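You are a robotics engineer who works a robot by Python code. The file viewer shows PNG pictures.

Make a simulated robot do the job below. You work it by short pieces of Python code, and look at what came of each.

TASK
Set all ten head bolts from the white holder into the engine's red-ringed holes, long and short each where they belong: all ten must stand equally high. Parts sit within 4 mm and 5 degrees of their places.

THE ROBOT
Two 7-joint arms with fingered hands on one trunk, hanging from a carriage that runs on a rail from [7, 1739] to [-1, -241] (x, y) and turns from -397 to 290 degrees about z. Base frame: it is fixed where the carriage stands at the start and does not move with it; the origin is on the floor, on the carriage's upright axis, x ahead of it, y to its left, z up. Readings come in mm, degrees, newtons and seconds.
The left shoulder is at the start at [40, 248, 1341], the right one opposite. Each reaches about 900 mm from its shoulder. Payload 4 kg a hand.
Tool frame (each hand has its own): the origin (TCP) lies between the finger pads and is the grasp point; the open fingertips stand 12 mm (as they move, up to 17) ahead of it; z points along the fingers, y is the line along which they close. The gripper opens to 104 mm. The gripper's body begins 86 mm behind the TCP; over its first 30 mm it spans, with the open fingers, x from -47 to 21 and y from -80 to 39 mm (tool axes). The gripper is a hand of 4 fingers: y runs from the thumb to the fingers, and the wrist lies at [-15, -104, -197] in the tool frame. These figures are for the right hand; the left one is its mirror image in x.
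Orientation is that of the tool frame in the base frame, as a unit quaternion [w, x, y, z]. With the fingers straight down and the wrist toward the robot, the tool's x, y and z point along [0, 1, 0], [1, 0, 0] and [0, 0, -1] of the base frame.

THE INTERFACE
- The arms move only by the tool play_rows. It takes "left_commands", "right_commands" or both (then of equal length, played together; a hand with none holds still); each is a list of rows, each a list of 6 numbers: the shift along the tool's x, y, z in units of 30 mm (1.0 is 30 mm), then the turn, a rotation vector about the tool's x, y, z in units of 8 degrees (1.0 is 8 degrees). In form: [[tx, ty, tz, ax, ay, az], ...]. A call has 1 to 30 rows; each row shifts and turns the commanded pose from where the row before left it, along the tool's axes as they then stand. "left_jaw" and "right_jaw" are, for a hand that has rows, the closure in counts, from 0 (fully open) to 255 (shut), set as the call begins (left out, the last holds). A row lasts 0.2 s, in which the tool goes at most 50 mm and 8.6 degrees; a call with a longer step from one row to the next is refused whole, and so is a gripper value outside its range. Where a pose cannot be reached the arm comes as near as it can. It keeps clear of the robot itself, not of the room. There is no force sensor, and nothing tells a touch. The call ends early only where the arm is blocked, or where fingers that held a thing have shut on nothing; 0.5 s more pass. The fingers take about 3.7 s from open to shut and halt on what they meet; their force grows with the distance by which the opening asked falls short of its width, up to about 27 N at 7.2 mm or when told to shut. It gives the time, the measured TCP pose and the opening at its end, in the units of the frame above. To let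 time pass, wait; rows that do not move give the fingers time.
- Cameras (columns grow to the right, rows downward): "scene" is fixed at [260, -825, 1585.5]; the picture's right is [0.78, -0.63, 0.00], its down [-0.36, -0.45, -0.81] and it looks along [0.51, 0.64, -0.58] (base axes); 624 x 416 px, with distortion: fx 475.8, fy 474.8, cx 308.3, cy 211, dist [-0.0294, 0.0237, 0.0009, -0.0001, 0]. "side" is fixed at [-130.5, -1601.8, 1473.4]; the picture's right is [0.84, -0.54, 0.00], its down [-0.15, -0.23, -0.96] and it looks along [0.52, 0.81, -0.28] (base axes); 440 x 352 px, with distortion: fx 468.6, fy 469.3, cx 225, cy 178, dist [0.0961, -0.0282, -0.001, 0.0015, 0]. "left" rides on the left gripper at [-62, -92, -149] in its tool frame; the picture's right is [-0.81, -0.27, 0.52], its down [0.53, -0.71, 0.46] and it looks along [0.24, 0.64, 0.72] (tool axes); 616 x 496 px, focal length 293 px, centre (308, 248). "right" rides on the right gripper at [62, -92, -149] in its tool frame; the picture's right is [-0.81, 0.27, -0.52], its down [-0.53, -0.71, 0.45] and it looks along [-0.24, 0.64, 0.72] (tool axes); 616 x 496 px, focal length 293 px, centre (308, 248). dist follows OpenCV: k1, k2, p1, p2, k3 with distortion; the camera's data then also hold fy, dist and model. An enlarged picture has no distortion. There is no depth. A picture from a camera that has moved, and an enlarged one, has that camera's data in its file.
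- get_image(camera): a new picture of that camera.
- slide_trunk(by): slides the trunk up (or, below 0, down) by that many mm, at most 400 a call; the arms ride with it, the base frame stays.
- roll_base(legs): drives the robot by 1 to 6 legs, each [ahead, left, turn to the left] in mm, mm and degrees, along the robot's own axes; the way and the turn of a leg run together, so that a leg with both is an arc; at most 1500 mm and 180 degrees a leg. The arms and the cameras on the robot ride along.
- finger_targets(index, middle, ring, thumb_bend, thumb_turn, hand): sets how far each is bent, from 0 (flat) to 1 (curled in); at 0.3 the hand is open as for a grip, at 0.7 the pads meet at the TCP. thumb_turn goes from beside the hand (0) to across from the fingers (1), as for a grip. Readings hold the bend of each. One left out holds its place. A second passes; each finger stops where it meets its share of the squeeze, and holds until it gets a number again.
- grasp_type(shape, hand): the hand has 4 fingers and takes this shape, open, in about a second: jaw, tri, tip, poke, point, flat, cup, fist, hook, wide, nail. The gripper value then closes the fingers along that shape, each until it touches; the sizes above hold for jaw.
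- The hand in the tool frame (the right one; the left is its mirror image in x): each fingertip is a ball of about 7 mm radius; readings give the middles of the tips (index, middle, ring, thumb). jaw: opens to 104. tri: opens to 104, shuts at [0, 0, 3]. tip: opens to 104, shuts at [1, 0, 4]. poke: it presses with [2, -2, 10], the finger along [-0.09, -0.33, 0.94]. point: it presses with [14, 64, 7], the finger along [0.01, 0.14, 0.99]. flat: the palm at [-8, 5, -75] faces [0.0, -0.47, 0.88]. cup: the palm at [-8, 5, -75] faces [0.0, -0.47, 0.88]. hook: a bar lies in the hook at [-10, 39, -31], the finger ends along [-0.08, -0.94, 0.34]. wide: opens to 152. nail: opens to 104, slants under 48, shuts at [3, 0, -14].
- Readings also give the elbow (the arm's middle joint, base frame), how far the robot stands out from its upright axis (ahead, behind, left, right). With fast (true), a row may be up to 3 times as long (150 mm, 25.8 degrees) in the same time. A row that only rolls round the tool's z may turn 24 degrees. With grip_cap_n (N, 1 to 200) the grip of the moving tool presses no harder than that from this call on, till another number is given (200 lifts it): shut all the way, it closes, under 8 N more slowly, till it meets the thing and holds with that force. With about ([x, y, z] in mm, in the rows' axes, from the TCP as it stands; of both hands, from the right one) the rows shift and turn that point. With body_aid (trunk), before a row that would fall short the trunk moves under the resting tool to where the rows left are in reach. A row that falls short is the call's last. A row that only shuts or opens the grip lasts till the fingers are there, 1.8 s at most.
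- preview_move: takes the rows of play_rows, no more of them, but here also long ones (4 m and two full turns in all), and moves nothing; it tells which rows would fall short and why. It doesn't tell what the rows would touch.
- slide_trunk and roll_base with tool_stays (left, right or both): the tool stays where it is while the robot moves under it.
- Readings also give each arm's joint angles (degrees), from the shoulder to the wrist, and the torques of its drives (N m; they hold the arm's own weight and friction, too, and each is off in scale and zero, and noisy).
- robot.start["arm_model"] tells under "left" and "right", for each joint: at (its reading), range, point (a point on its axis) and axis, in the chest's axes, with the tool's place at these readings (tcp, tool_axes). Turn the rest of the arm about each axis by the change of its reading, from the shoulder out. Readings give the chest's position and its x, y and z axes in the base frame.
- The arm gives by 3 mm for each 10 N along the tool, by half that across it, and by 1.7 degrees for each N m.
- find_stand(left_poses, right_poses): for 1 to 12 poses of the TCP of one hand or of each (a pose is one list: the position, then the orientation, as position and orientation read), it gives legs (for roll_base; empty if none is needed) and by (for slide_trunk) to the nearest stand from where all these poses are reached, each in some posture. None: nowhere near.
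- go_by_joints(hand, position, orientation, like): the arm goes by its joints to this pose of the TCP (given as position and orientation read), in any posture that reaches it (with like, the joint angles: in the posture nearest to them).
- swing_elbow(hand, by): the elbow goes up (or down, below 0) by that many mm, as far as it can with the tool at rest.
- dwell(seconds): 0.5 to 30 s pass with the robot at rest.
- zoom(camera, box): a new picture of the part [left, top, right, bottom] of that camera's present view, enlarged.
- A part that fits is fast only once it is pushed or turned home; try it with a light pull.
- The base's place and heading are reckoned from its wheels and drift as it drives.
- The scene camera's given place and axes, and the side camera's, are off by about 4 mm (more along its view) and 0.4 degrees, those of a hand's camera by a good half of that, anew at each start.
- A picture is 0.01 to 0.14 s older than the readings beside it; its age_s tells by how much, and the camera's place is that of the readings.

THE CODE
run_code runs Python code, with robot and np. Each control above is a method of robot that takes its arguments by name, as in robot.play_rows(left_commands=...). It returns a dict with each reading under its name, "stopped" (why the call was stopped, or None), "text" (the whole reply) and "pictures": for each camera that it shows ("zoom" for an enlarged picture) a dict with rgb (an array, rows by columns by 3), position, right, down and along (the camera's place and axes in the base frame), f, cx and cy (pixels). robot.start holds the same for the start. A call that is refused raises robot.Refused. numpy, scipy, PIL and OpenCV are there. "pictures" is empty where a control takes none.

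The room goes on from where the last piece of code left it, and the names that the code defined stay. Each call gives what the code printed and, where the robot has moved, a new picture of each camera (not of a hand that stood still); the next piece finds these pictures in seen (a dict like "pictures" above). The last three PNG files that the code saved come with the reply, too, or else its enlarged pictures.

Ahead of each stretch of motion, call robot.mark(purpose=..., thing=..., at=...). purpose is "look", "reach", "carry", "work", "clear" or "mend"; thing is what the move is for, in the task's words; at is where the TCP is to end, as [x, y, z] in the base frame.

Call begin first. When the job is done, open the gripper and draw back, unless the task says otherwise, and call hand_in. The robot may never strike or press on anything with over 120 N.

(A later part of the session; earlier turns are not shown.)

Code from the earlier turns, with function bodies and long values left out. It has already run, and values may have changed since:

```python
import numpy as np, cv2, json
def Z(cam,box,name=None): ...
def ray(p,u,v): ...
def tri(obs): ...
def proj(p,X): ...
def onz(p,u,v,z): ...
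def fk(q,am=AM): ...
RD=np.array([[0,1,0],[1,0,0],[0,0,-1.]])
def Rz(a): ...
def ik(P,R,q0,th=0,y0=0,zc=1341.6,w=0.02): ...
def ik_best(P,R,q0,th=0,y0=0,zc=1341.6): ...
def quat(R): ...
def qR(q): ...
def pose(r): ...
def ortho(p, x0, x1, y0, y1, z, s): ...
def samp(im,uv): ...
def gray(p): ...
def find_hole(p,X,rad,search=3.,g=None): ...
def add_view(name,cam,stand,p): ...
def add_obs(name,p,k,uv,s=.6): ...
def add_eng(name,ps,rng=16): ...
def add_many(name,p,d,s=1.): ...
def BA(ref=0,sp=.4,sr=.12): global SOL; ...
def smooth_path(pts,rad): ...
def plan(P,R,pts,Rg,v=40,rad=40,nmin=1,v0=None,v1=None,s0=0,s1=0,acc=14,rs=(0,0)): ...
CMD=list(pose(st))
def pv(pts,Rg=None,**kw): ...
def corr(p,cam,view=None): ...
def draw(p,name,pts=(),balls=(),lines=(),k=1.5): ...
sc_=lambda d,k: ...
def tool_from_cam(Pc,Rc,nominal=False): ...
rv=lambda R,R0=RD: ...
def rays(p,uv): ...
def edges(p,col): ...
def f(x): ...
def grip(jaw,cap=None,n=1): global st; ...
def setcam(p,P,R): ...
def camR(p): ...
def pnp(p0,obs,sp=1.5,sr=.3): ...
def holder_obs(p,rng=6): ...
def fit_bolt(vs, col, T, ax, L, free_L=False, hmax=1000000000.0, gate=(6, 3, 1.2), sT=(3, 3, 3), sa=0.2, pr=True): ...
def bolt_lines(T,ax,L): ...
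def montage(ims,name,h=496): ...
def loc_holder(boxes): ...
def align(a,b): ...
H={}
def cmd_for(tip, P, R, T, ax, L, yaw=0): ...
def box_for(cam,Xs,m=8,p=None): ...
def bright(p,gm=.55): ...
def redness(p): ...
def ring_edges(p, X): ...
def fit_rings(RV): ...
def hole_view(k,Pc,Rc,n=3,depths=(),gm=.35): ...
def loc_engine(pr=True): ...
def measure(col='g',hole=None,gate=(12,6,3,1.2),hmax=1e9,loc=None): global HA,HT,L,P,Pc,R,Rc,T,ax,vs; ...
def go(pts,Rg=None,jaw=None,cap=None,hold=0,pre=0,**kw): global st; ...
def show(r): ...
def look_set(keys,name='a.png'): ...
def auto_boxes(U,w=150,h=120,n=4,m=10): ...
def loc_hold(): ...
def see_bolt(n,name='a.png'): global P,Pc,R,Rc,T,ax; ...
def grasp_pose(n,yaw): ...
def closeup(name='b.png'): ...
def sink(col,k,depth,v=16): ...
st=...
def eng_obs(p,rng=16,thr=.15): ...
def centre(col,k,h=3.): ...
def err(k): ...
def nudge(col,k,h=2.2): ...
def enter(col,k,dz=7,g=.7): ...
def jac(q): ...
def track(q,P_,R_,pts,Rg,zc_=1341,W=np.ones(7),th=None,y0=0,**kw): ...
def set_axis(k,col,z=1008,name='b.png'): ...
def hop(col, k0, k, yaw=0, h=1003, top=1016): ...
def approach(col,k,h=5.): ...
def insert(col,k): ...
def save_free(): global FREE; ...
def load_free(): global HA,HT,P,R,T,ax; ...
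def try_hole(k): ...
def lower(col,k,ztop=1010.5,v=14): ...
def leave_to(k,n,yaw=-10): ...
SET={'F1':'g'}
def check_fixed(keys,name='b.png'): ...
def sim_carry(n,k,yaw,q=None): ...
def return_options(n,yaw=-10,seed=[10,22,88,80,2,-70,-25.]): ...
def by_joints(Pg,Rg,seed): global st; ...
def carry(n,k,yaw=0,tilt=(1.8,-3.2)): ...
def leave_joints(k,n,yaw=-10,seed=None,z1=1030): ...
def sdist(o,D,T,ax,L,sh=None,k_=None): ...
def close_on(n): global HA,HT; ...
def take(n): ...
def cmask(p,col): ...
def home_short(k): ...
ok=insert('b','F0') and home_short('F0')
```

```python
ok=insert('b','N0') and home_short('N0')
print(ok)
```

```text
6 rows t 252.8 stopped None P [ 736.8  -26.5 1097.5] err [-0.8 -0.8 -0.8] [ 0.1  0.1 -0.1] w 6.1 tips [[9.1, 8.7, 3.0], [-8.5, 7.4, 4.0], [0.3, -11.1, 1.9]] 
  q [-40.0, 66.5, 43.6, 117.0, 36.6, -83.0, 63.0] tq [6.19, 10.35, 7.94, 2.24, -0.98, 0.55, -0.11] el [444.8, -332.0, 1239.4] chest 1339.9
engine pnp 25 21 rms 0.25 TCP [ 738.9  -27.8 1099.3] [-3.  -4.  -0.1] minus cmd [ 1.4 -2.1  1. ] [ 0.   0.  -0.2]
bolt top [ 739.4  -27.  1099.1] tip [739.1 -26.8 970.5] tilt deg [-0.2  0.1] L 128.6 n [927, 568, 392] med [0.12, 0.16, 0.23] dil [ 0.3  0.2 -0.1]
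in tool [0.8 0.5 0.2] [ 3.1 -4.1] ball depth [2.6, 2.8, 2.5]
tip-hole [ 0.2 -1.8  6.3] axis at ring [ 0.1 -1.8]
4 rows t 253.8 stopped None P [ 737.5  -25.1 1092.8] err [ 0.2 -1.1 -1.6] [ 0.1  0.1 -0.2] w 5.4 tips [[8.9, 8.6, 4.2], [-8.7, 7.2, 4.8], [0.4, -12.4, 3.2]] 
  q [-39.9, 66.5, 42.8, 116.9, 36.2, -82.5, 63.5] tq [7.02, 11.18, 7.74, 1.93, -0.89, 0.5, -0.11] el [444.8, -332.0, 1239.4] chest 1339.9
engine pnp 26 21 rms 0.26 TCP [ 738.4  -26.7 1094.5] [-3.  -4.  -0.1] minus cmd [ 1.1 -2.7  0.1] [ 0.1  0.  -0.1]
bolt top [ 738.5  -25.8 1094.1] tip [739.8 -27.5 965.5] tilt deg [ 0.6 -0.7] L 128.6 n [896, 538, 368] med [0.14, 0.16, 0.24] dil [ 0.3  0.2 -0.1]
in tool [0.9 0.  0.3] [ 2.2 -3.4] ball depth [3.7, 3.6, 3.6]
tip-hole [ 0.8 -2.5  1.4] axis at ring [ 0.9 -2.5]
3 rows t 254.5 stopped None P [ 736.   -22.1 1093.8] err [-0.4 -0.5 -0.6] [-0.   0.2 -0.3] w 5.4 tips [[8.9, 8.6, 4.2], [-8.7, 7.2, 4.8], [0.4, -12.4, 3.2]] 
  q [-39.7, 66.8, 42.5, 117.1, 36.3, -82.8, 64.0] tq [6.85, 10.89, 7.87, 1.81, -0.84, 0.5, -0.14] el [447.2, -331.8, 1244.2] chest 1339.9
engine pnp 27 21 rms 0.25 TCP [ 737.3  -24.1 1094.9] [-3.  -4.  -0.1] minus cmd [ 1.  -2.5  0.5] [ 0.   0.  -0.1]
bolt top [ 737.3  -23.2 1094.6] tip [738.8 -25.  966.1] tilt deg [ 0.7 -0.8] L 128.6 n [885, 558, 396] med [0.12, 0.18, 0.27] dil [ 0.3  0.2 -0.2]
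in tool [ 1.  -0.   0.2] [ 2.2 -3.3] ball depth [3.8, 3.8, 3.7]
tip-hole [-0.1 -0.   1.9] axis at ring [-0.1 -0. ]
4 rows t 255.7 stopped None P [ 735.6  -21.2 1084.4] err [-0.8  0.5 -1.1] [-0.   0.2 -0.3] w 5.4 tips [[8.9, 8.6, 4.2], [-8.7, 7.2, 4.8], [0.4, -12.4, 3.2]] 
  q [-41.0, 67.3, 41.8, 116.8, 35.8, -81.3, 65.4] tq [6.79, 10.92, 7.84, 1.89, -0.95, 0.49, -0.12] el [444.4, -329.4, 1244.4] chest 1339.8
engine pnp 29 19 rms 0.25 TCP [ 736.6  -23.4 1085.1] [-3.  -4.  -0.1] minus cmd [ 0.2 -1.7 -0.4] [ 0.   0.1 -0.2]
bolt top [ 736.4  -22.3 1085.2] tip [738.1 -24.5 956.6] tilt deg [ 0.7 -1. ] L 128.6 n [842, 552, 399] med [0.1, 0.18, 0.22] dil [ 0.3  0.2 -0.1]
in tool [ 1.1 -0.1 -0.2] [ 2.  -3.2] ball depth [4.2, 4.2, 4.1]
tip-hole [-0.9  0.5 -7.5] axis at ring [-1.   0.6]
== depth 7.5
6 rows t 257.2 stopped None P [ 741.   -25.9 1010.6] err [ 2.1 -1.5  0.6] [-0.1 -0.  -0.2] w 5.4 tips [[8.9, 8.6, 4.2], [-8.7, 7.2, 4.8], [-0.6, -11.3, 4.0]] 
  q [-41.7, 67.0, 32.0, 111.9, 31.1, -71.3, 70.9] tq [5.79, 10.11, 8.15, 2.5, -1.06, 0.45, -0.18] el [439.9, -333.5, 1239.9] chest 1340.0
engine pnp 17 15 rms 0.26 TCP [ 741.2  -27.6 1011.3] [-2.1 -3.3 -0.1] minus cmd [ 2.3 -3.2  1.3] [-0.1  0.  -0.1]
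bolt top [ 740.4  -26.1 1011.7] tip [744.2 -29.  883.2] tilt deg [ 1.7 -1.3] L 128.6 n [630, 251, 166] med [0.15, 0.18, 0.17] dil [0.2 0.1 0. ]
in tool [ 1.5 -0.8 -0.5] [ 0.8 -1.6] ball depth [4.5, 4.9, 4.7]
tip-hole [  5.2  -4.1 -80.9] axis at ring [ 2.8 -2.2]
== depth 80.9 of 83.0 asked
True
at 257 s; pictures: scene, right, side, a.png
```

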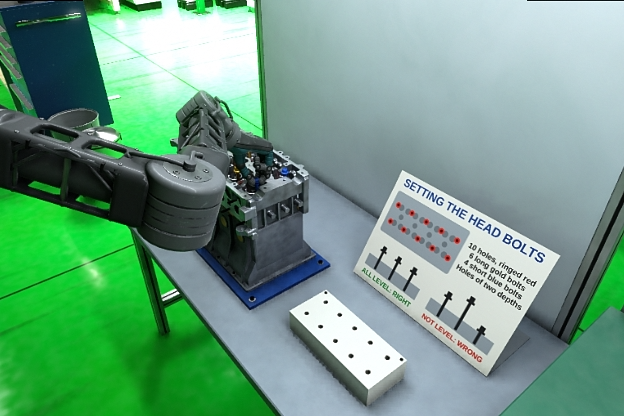

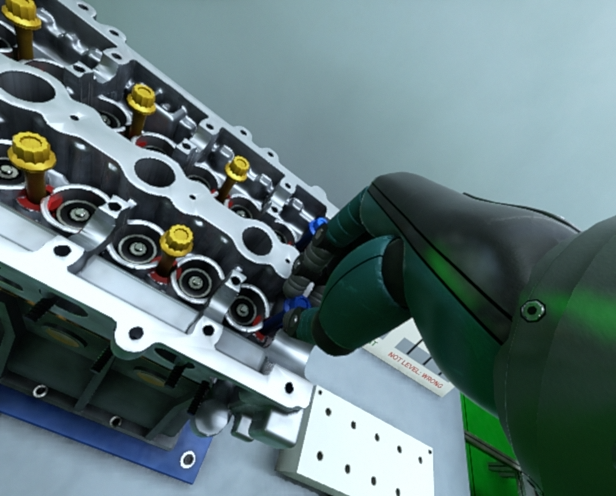

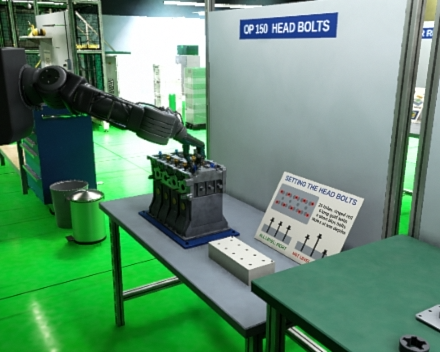

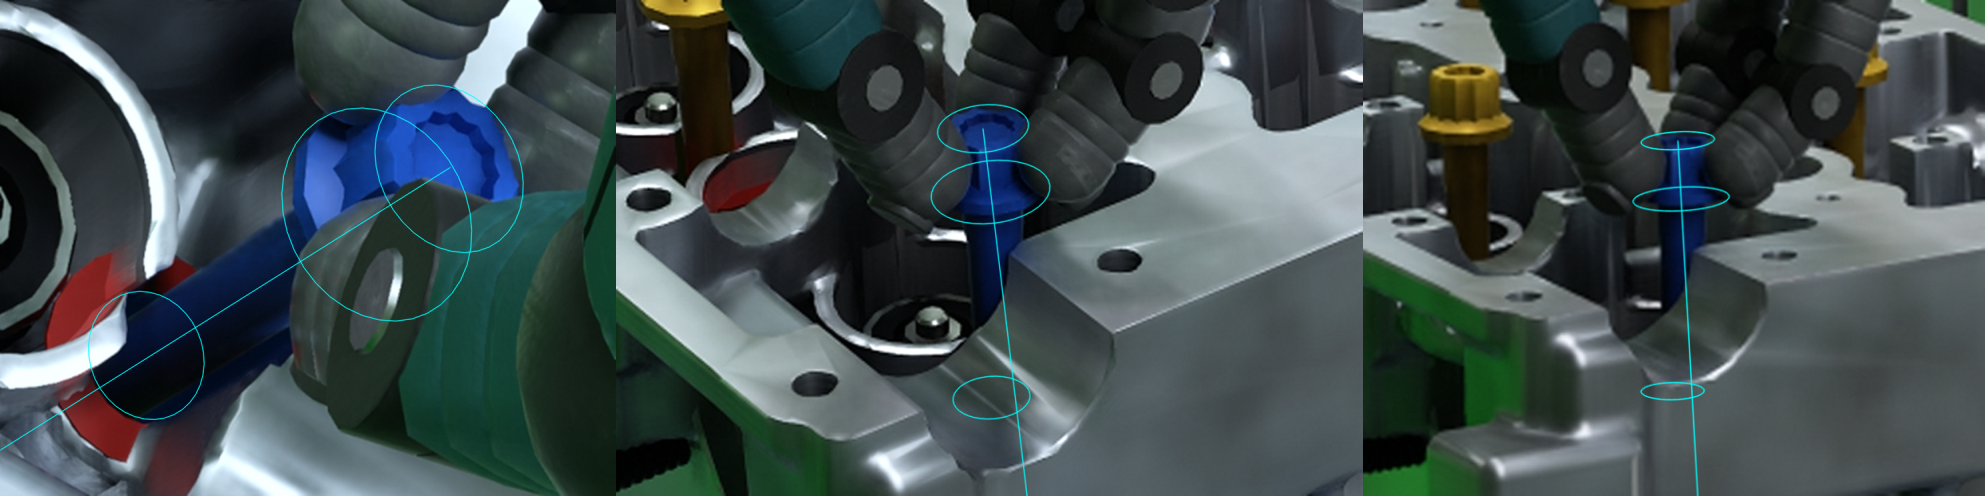

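```python
import inspect
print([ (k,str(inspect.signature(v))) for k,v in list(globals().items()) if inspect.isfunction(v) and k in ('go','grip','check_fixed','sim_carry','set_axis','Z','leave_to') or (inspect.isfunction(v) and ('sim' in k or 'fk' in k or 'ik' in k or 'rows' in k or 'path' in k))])
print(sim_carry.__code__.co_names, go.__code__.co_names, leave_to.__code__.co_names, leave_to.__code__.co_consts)
END=[560,-200,1100]
robot.mark(purpose='clear',thing='last short head bolt, set in its hole',at=END)
grip(188)
measure('b','N0')
```

```text
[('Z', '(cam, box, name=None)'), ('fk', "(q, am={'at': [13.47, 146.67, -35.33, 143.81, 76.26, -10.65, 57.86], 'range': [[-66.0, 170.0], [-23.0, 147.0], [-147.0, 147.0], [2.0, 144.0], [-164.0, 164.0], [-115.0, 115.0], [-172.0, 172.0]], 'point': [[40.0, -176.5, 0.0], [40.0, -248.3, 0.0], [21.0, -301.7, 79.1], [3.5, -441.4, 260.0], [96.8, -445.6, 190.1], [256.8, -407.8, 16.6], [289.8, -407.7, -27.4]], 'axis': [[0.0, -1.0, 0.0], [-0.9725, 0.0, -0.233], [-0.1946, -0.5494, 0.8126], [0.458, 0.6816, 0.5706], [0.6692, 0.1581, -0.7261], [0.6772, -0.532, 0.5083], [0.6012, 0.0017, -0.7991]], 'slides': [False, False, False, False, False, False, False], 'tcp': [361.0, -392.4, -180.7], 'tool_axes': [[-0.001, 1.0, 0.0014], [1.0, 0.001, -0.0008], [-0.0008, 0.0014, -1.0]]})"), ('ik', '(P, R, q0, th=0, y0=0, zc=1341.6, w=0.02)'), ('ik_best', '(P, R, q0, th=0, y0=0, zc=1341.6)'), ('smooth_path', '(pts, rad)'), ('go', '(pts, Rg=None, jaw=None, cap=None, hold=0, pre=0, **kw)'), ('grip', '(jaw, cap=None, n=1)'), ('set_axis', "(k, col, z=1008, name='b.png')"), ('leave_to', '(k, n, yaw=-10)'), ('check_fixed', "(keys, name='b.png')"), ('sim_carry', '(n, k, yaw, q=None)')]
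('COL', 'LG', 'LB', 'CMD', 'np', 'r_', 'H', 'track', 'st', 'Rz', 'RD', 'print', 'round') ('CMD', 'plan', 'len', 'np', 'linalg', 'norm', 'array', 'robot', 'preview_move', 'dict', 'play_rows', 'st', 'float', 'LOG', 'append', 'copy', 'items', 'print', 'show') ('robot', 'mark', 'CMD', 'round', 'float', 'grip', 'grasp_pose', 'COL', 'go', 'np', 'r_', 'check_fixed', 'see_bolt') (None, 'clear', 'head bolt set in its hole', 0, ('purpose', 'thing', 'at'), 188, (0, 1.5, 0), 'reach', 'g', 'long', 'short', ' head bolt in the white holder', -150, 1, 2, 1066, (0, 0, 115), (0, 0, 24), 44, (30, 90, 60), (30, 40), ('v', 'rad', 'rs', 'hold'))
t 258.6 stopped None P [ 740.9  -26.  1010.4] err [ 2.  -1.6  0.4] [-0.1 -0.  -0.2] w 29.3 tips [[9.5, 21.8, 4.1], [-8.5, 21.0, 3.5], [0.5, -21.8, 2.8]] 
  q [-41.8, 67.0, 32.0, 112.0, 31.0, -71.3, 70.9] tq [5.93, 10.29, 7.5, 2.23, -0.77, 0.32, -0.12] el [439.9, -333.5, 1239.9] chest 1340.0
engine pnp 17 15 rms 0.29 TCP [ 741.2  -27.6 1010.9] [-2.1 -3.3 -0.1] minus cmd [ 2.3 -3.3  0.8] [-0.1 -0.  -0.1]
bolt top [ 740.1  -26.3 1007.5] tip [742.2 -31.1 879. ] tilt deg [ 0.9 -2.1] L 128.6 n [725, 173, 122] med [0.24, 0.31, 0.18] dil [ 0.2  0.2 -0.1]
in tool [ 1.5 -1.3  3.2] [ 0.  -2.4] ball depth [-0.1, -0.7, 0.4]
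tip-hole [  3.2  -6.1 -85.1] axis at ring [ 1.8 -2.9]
at 259 s; pictures: scene, right, side, a.png
```

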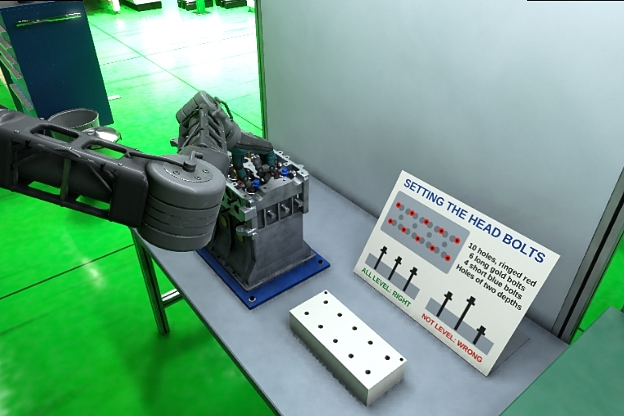

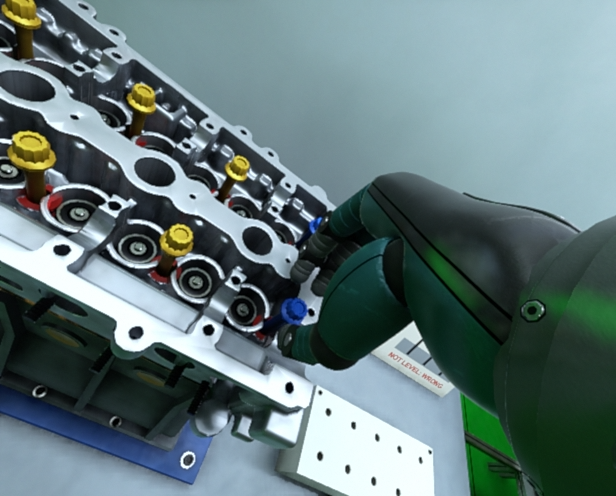

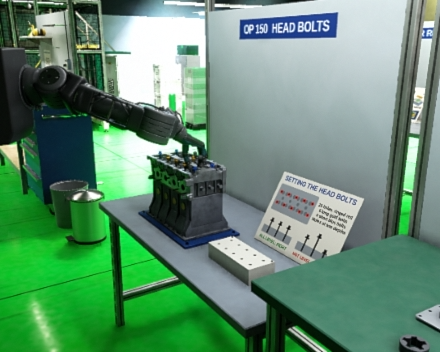

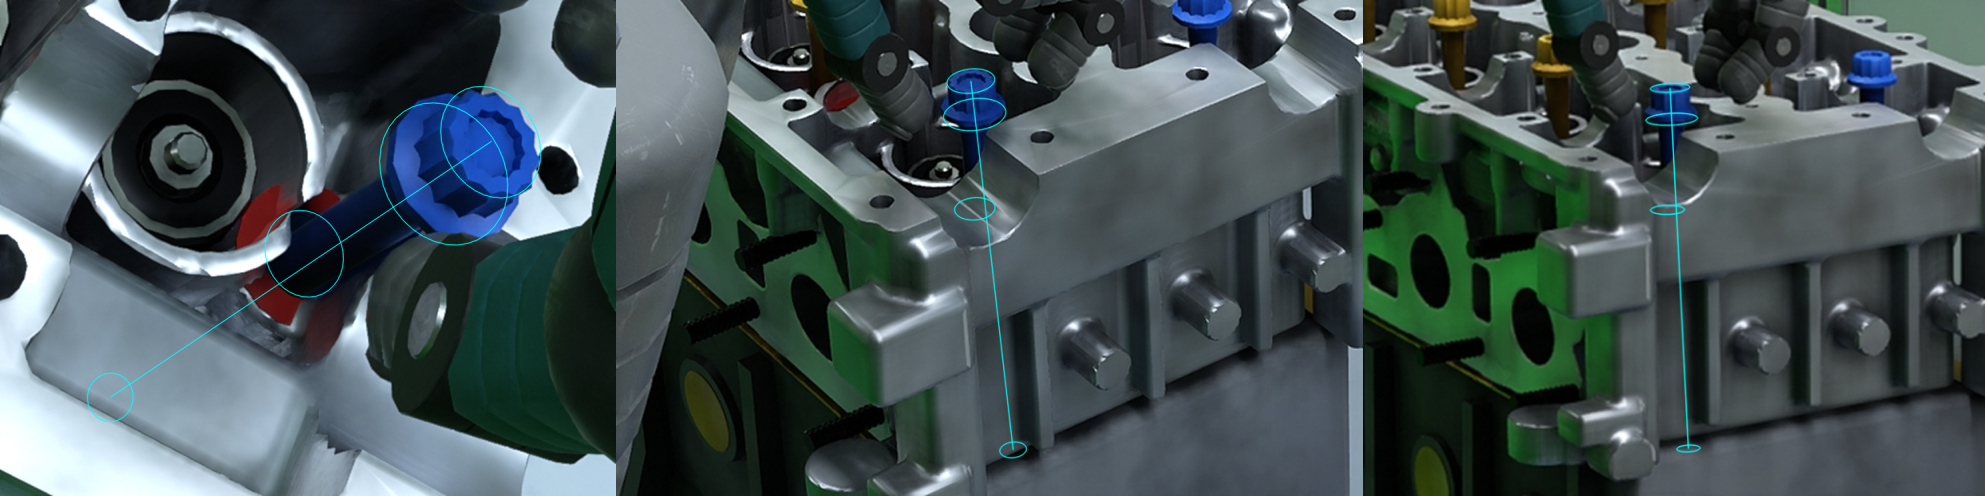

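```python
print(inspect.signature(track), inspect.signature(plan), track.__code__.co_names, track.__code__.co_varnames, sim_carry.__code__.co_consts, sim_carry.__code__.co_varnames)
print(type(st), list(st.keys()) if isinstance(st,dict) else None)
print(CMD)
```

```text
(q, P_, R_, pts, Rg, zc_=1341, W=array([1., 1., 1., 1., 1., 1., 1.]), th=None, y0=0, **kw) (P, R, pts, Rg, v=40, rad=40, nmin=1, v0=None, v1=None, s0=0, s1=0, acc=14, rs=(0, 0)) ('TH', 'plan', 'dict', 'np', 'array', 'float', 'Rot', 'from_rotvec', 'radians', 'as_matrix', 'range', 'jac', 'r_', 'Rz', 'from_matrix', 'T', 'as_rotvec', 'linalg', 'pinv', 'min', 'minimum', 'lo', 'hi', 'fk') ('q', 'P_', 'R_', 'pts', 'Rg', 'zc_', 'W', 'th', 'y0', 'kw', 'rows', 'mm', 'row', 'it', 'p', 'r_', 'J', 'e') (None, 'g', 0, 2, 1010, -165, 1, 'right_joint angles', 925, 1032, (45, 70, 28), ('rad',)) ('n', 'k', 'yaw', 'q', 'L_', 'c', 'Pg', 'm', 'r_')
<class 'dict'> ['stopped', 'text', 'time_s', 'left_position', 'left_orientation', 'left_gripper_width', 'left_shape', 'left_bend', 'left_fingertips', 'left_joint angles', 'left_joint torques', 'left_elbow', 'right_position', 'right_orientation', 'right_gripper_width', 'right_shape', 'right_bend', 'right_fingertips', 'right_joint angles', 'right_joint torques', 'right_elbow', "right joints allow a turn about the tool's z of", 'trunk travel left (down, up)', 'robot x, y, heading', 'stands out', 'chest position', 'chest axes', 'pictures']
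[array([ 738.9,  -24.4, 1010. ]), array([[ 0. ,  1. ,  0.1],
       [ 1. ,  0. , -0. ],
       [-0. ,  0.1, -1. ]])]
at 259 s; pictures: none, as the robot has not moved
```

```python
def segd(a,b,c,d):
    t=np.linspace(0,1,80)[:,None]
    A=a+(b-a)*t; B=c+(d-c)*t
    return np.min(np.linalg.norm(A[:,None]-B[None],axis=2))
cams={'scene':np.array([260,-825,1585.5]),'side':np.array([-130.5,-1601.8,1473.4])}
c0=CMD[0]
for E_ in ([560,-200,1100],[540,-240,1050],[560,-260,1020],[600,-280,1000],[520,-300,1040],[620,-300,980]):
  for yaw_ in (0,15):
    E_=np.array(E_,float); Rg_=Rz(yaw_)@RD
    pts_=[np.r_[c0[:2],1075],np.r_[c0[0]-70,-130,1075],E_]
    out=track(st['right_joint angles'],CMD[0],CMD[1],pts_,Rg_,rad=(30,90))
    q_,m_,el_=out[0],out[1],out[2]
    w_=E_+Rg_@np.array([-15,-104,-197.])
    try:
        el_=np.array(el_,float).reshape(3)
        cl={c:round(min(min(segd(p,np.r_[H[k][:2],1008],el_,w_),segd(p,np.r_[H[k][:2],1008],w_,E_)) for k in H if k in SET)) for c,p in cams.items()}
    except Exception as e: cl=repr(e)
    print(E_,yaw_,np.round(q_),np.round(m_),np.round(el_),cl)
```

```text
[ 560. -200. 1100.] 0 [-62.  17.  76. 146.  48. -79.  36.] -2.0 [ 171. -397. 1194.] {'scene': 46, 'side': 10}
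[ 560. -200. 1100.] 15 [-64.  15.  79. 143.  60. -72.  18.] 1.0 [ 162. -400. 1203.] {'scene': 37, 'side': 11}
[ 540. -240. 1050.] 0 [-68.   7.  70. 144.  46. -65.  30.] -2.0 [ 111. -389. 1214.] {'scene': 82, 'side': 11}
[ 540. -240. 1050.] 15 [-70.   7.  73. 140.  61. -59.   9.] -4.0 [ 109. -392. 1224.] {'scene': 77, 'side': 7}
[ 560. -260. 1020.] 0 [-68.   9.  67. 137.  45. -59.  28.] -2.0 [ 123. -393. 1214.] {'scene': 86, 'side': 7}
[ 560. -260. 1020.] 15 [-70.  10.  69. 133.  60. -54.   7.] -4.0 [ 124. -398. 1224.] {'scene': 79, 'side': 7}
[ 600. -280. 1000.] 0 [-66.  15.  66. 127.  46. -57.  26.] -0.0 [ 159. -400. 1205.] {'scene': 67, 'side': 8}
[ 600. -280. 1000.] 15 [-68.  16.  68. 123.  61. -52.   4.] -2.0 [ 161. -405. 1215.] {'scene': 62, 'side': 5}
[ 520. -300. 1040.] 0 [-72.  -1.  73. 139.  56. -57.  17.] -6.0 [  68. -376. 1234.] {'scene': 103, 'side': 6}
[ 520. -300. 1040.] 15 [-73.   0.  75. 134.  71. -55.  -5.] -7.0 [  72. -380. 1240.] {'scene': 97, 'side': 7}
[ 620. -300.  980.] 0 [-65.  18.  65. 120.  47. -54.  23.] 1.0 [ 175. -402. 1203.] {'scene': 64, 'side': 8}
[ 620. -300.  980.] 15 [-67.  19.  66. 116.  63. -49.   0.] -1.0 [ 178. -407. 1212.] {'scene': 62, 'side': 4}
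at 259 s; pictures: none, as the robot has not moved
```

```python
E_=np.array([655,-305,945.]); Rg_=Rz(0)@RD
pts_=[np.r_[c0[0]+1,c0[1]-1,1075],np.r_[690,-200,1075],E_]
out=track(st['right_joint angles'],CMD[0],CMD[1],pts_,Rg_,rad=(30,90))
print(np.round(out[0]),out[1])
if out[1]>3:
    robot.mark(purpose='clear',thing='last short head bolt, set in its hole',at=[655,-305,945])
    go(pts_,Rg_,jaw=0,v=40,rad=(30,90),rs=(30,40),hold=2)
    print(SET)
    check_fixed(sorted(SET))
```

```text
[-59.  22.  61. 111.  45. -51.  21.] 6.918537840332782
15 rows t 261.7 stopped None P [ 653.6 -303.2  945.6] err [-1.4  1.8  0.6] [-0.1 -0.2  0.2] w 103.5 tips [[9.0, 58.5, 3.2], [-8.5, 58.7, 4.2], [-0.2, -58.7, 1.9]] 
  q [-49.1, 17.1, 64.2, 111.4, 42.7, -58.1, 12.1] tq [-6.83, 7.34, 6.24, 5.08, -0.2, 0.72, -0.09] el [198.2, -362.1, 1131.8] chest 1339.7
{'F1': 'g', 'N1': 'g', 'N2': 'g', 'F2': 'g', 'N3': 'g', 'F3': 'g', 'N4': 'b', 'F4': 'b', 'F0': 'b', 'N0': 'b'}
bolt top [ 821.3  -25.1 1008.1] tip [821.7 -24.9 879.5] tilt deg [0.2 0.1] L 128.6 n [236, 159] med [0.11, 0.2] dil [0.2 0. ]
F0 == top z 1008.1 [0.4 0.5]
bolt top [ 821.7   53.9 1008.9] tip [822.4  54.  847.9] tilt deg [0.2 0. ] L 161.0 n [285, 0] med [0.17, None] dil [0.1 0. ]
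F1 == top z 1008.9 [ 0.3 -0.3]
bolt top [ 823.   133.3 1007.7] tip [824.  133.2 846.7] tilt deg [ 0.4 -0.1] L 161.0 n [278, 0] med [0.18, None] dil [0.2 0. ]
F2 == top z 1007.7 [ 1.1 -0.9]
bolt top [ 823.2  213.5 1007.8] tip [823.9 213.5 846.8] tilt deg [0.3 0. ] L 161.0 n [280, 0] med [0.18, None] dil [0.1 0. ]
F3 == top z 1007.8 [ 0.8 -0.6]
bolt top [ 823.7  293.5 1008.2] tip [824.6 293.4 879.6] tilt deg [ 0.4 -0. ] L 128.6 n [276, 0] med [0.13, None] dil [0. 0.]
F4 == top z 1008.2 [ 0.8 -0.4]
bolt top [ 740.6  -26.2 1007.6] tip [741.3 -26.5 879. ] tilt deg [ 0.3 -0.1] L 128.6 n [255, 0] med [0.16, None] dil [0.2 0. ]
N0 == top z 1007.6 [ 1.7 -1.2]
bolt top [ 739.3   54.7 1009.1] tip [740.   54.6 848.1] tilt deg [ 0.3 -0.1] L 161.0 n [293, 0] med [0.14, None] dil [0.2 0. ]
N1 == top z 1009.1 [-0.1 -0.1]
bolt top [ 739.2  134.9 1008.7] tip [739.8 134.8 847.7] tilt deg [ 0.2 -0. ] L 161.0 n [287, 0] med [0.16, None] dil [0.2 0. ]
N2 == top z 1008.7 [-0.7  0.2]
bolt top [ 741.7  213.8 1008.6] tip [742.5 213.7 847.6] tilt deg [ 0.3 -0. ] L 161.0 n [279, 0] med [0.17, None] dil [0.2 0. ]
N3 == top z 1008.6 [ 1.2 -0.7]
bolt top [ 741.8  294.  1007.8] tip [742.5 294.  879.3] tilt deg [0.3 0. ] L 128.6 n [277, 0] med [0.12, None] dil [0.1 0. ]
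N4 == top z 1007.8 [ 0.8 -0.4]
at 262 s; pictures: scene, right, side, b.png
```

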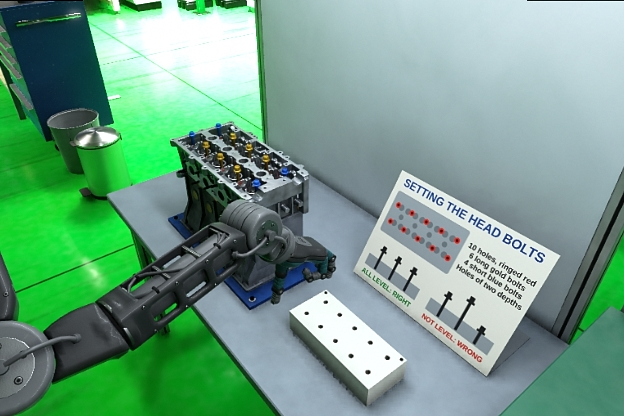

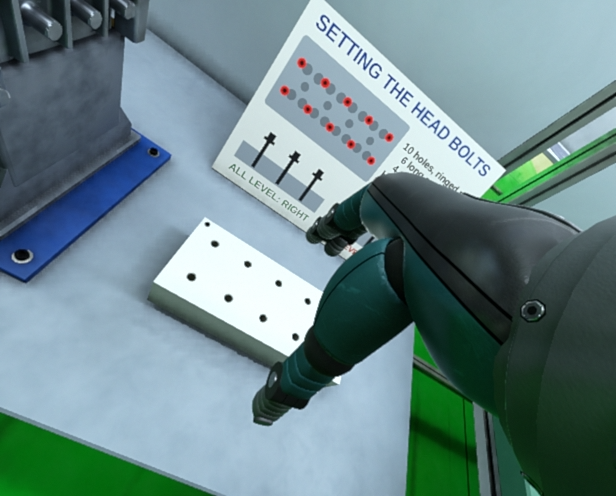

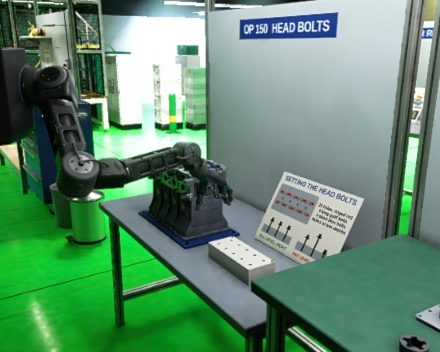

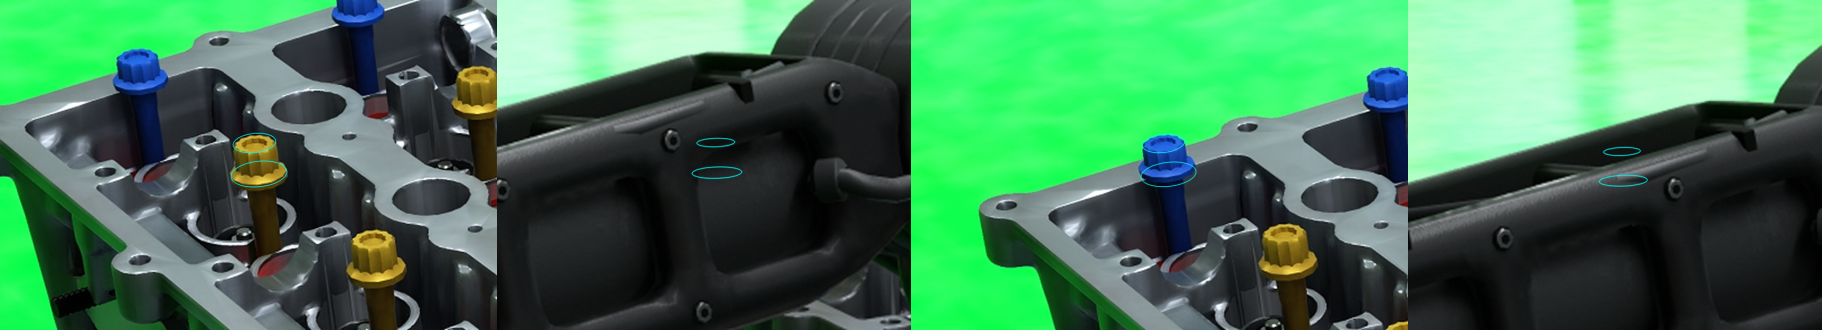

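```python
r=robot.zoom(camera='scene',box=[160,110,320,217])
print(st['left_position'],st['left_gripper_width'],st['right_position'],st['right_gripper_width'])
```

```text
[267.0, 481.3, 1198.8] 103.8 [653.6, -303.2, 945.6] 103.5
at 262 s; pictures: 1398_zoom.png
```

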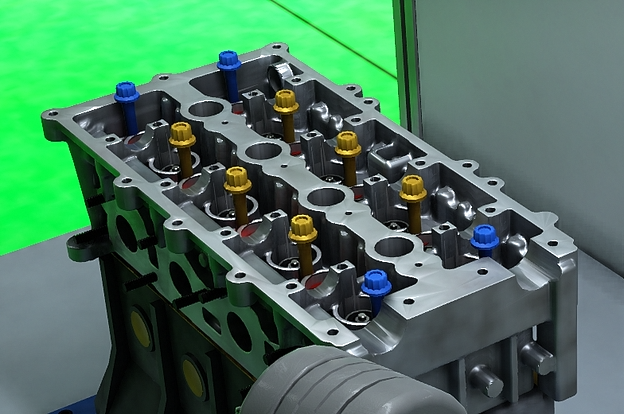

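Request:
hand_in()

```text
Handed in.
```

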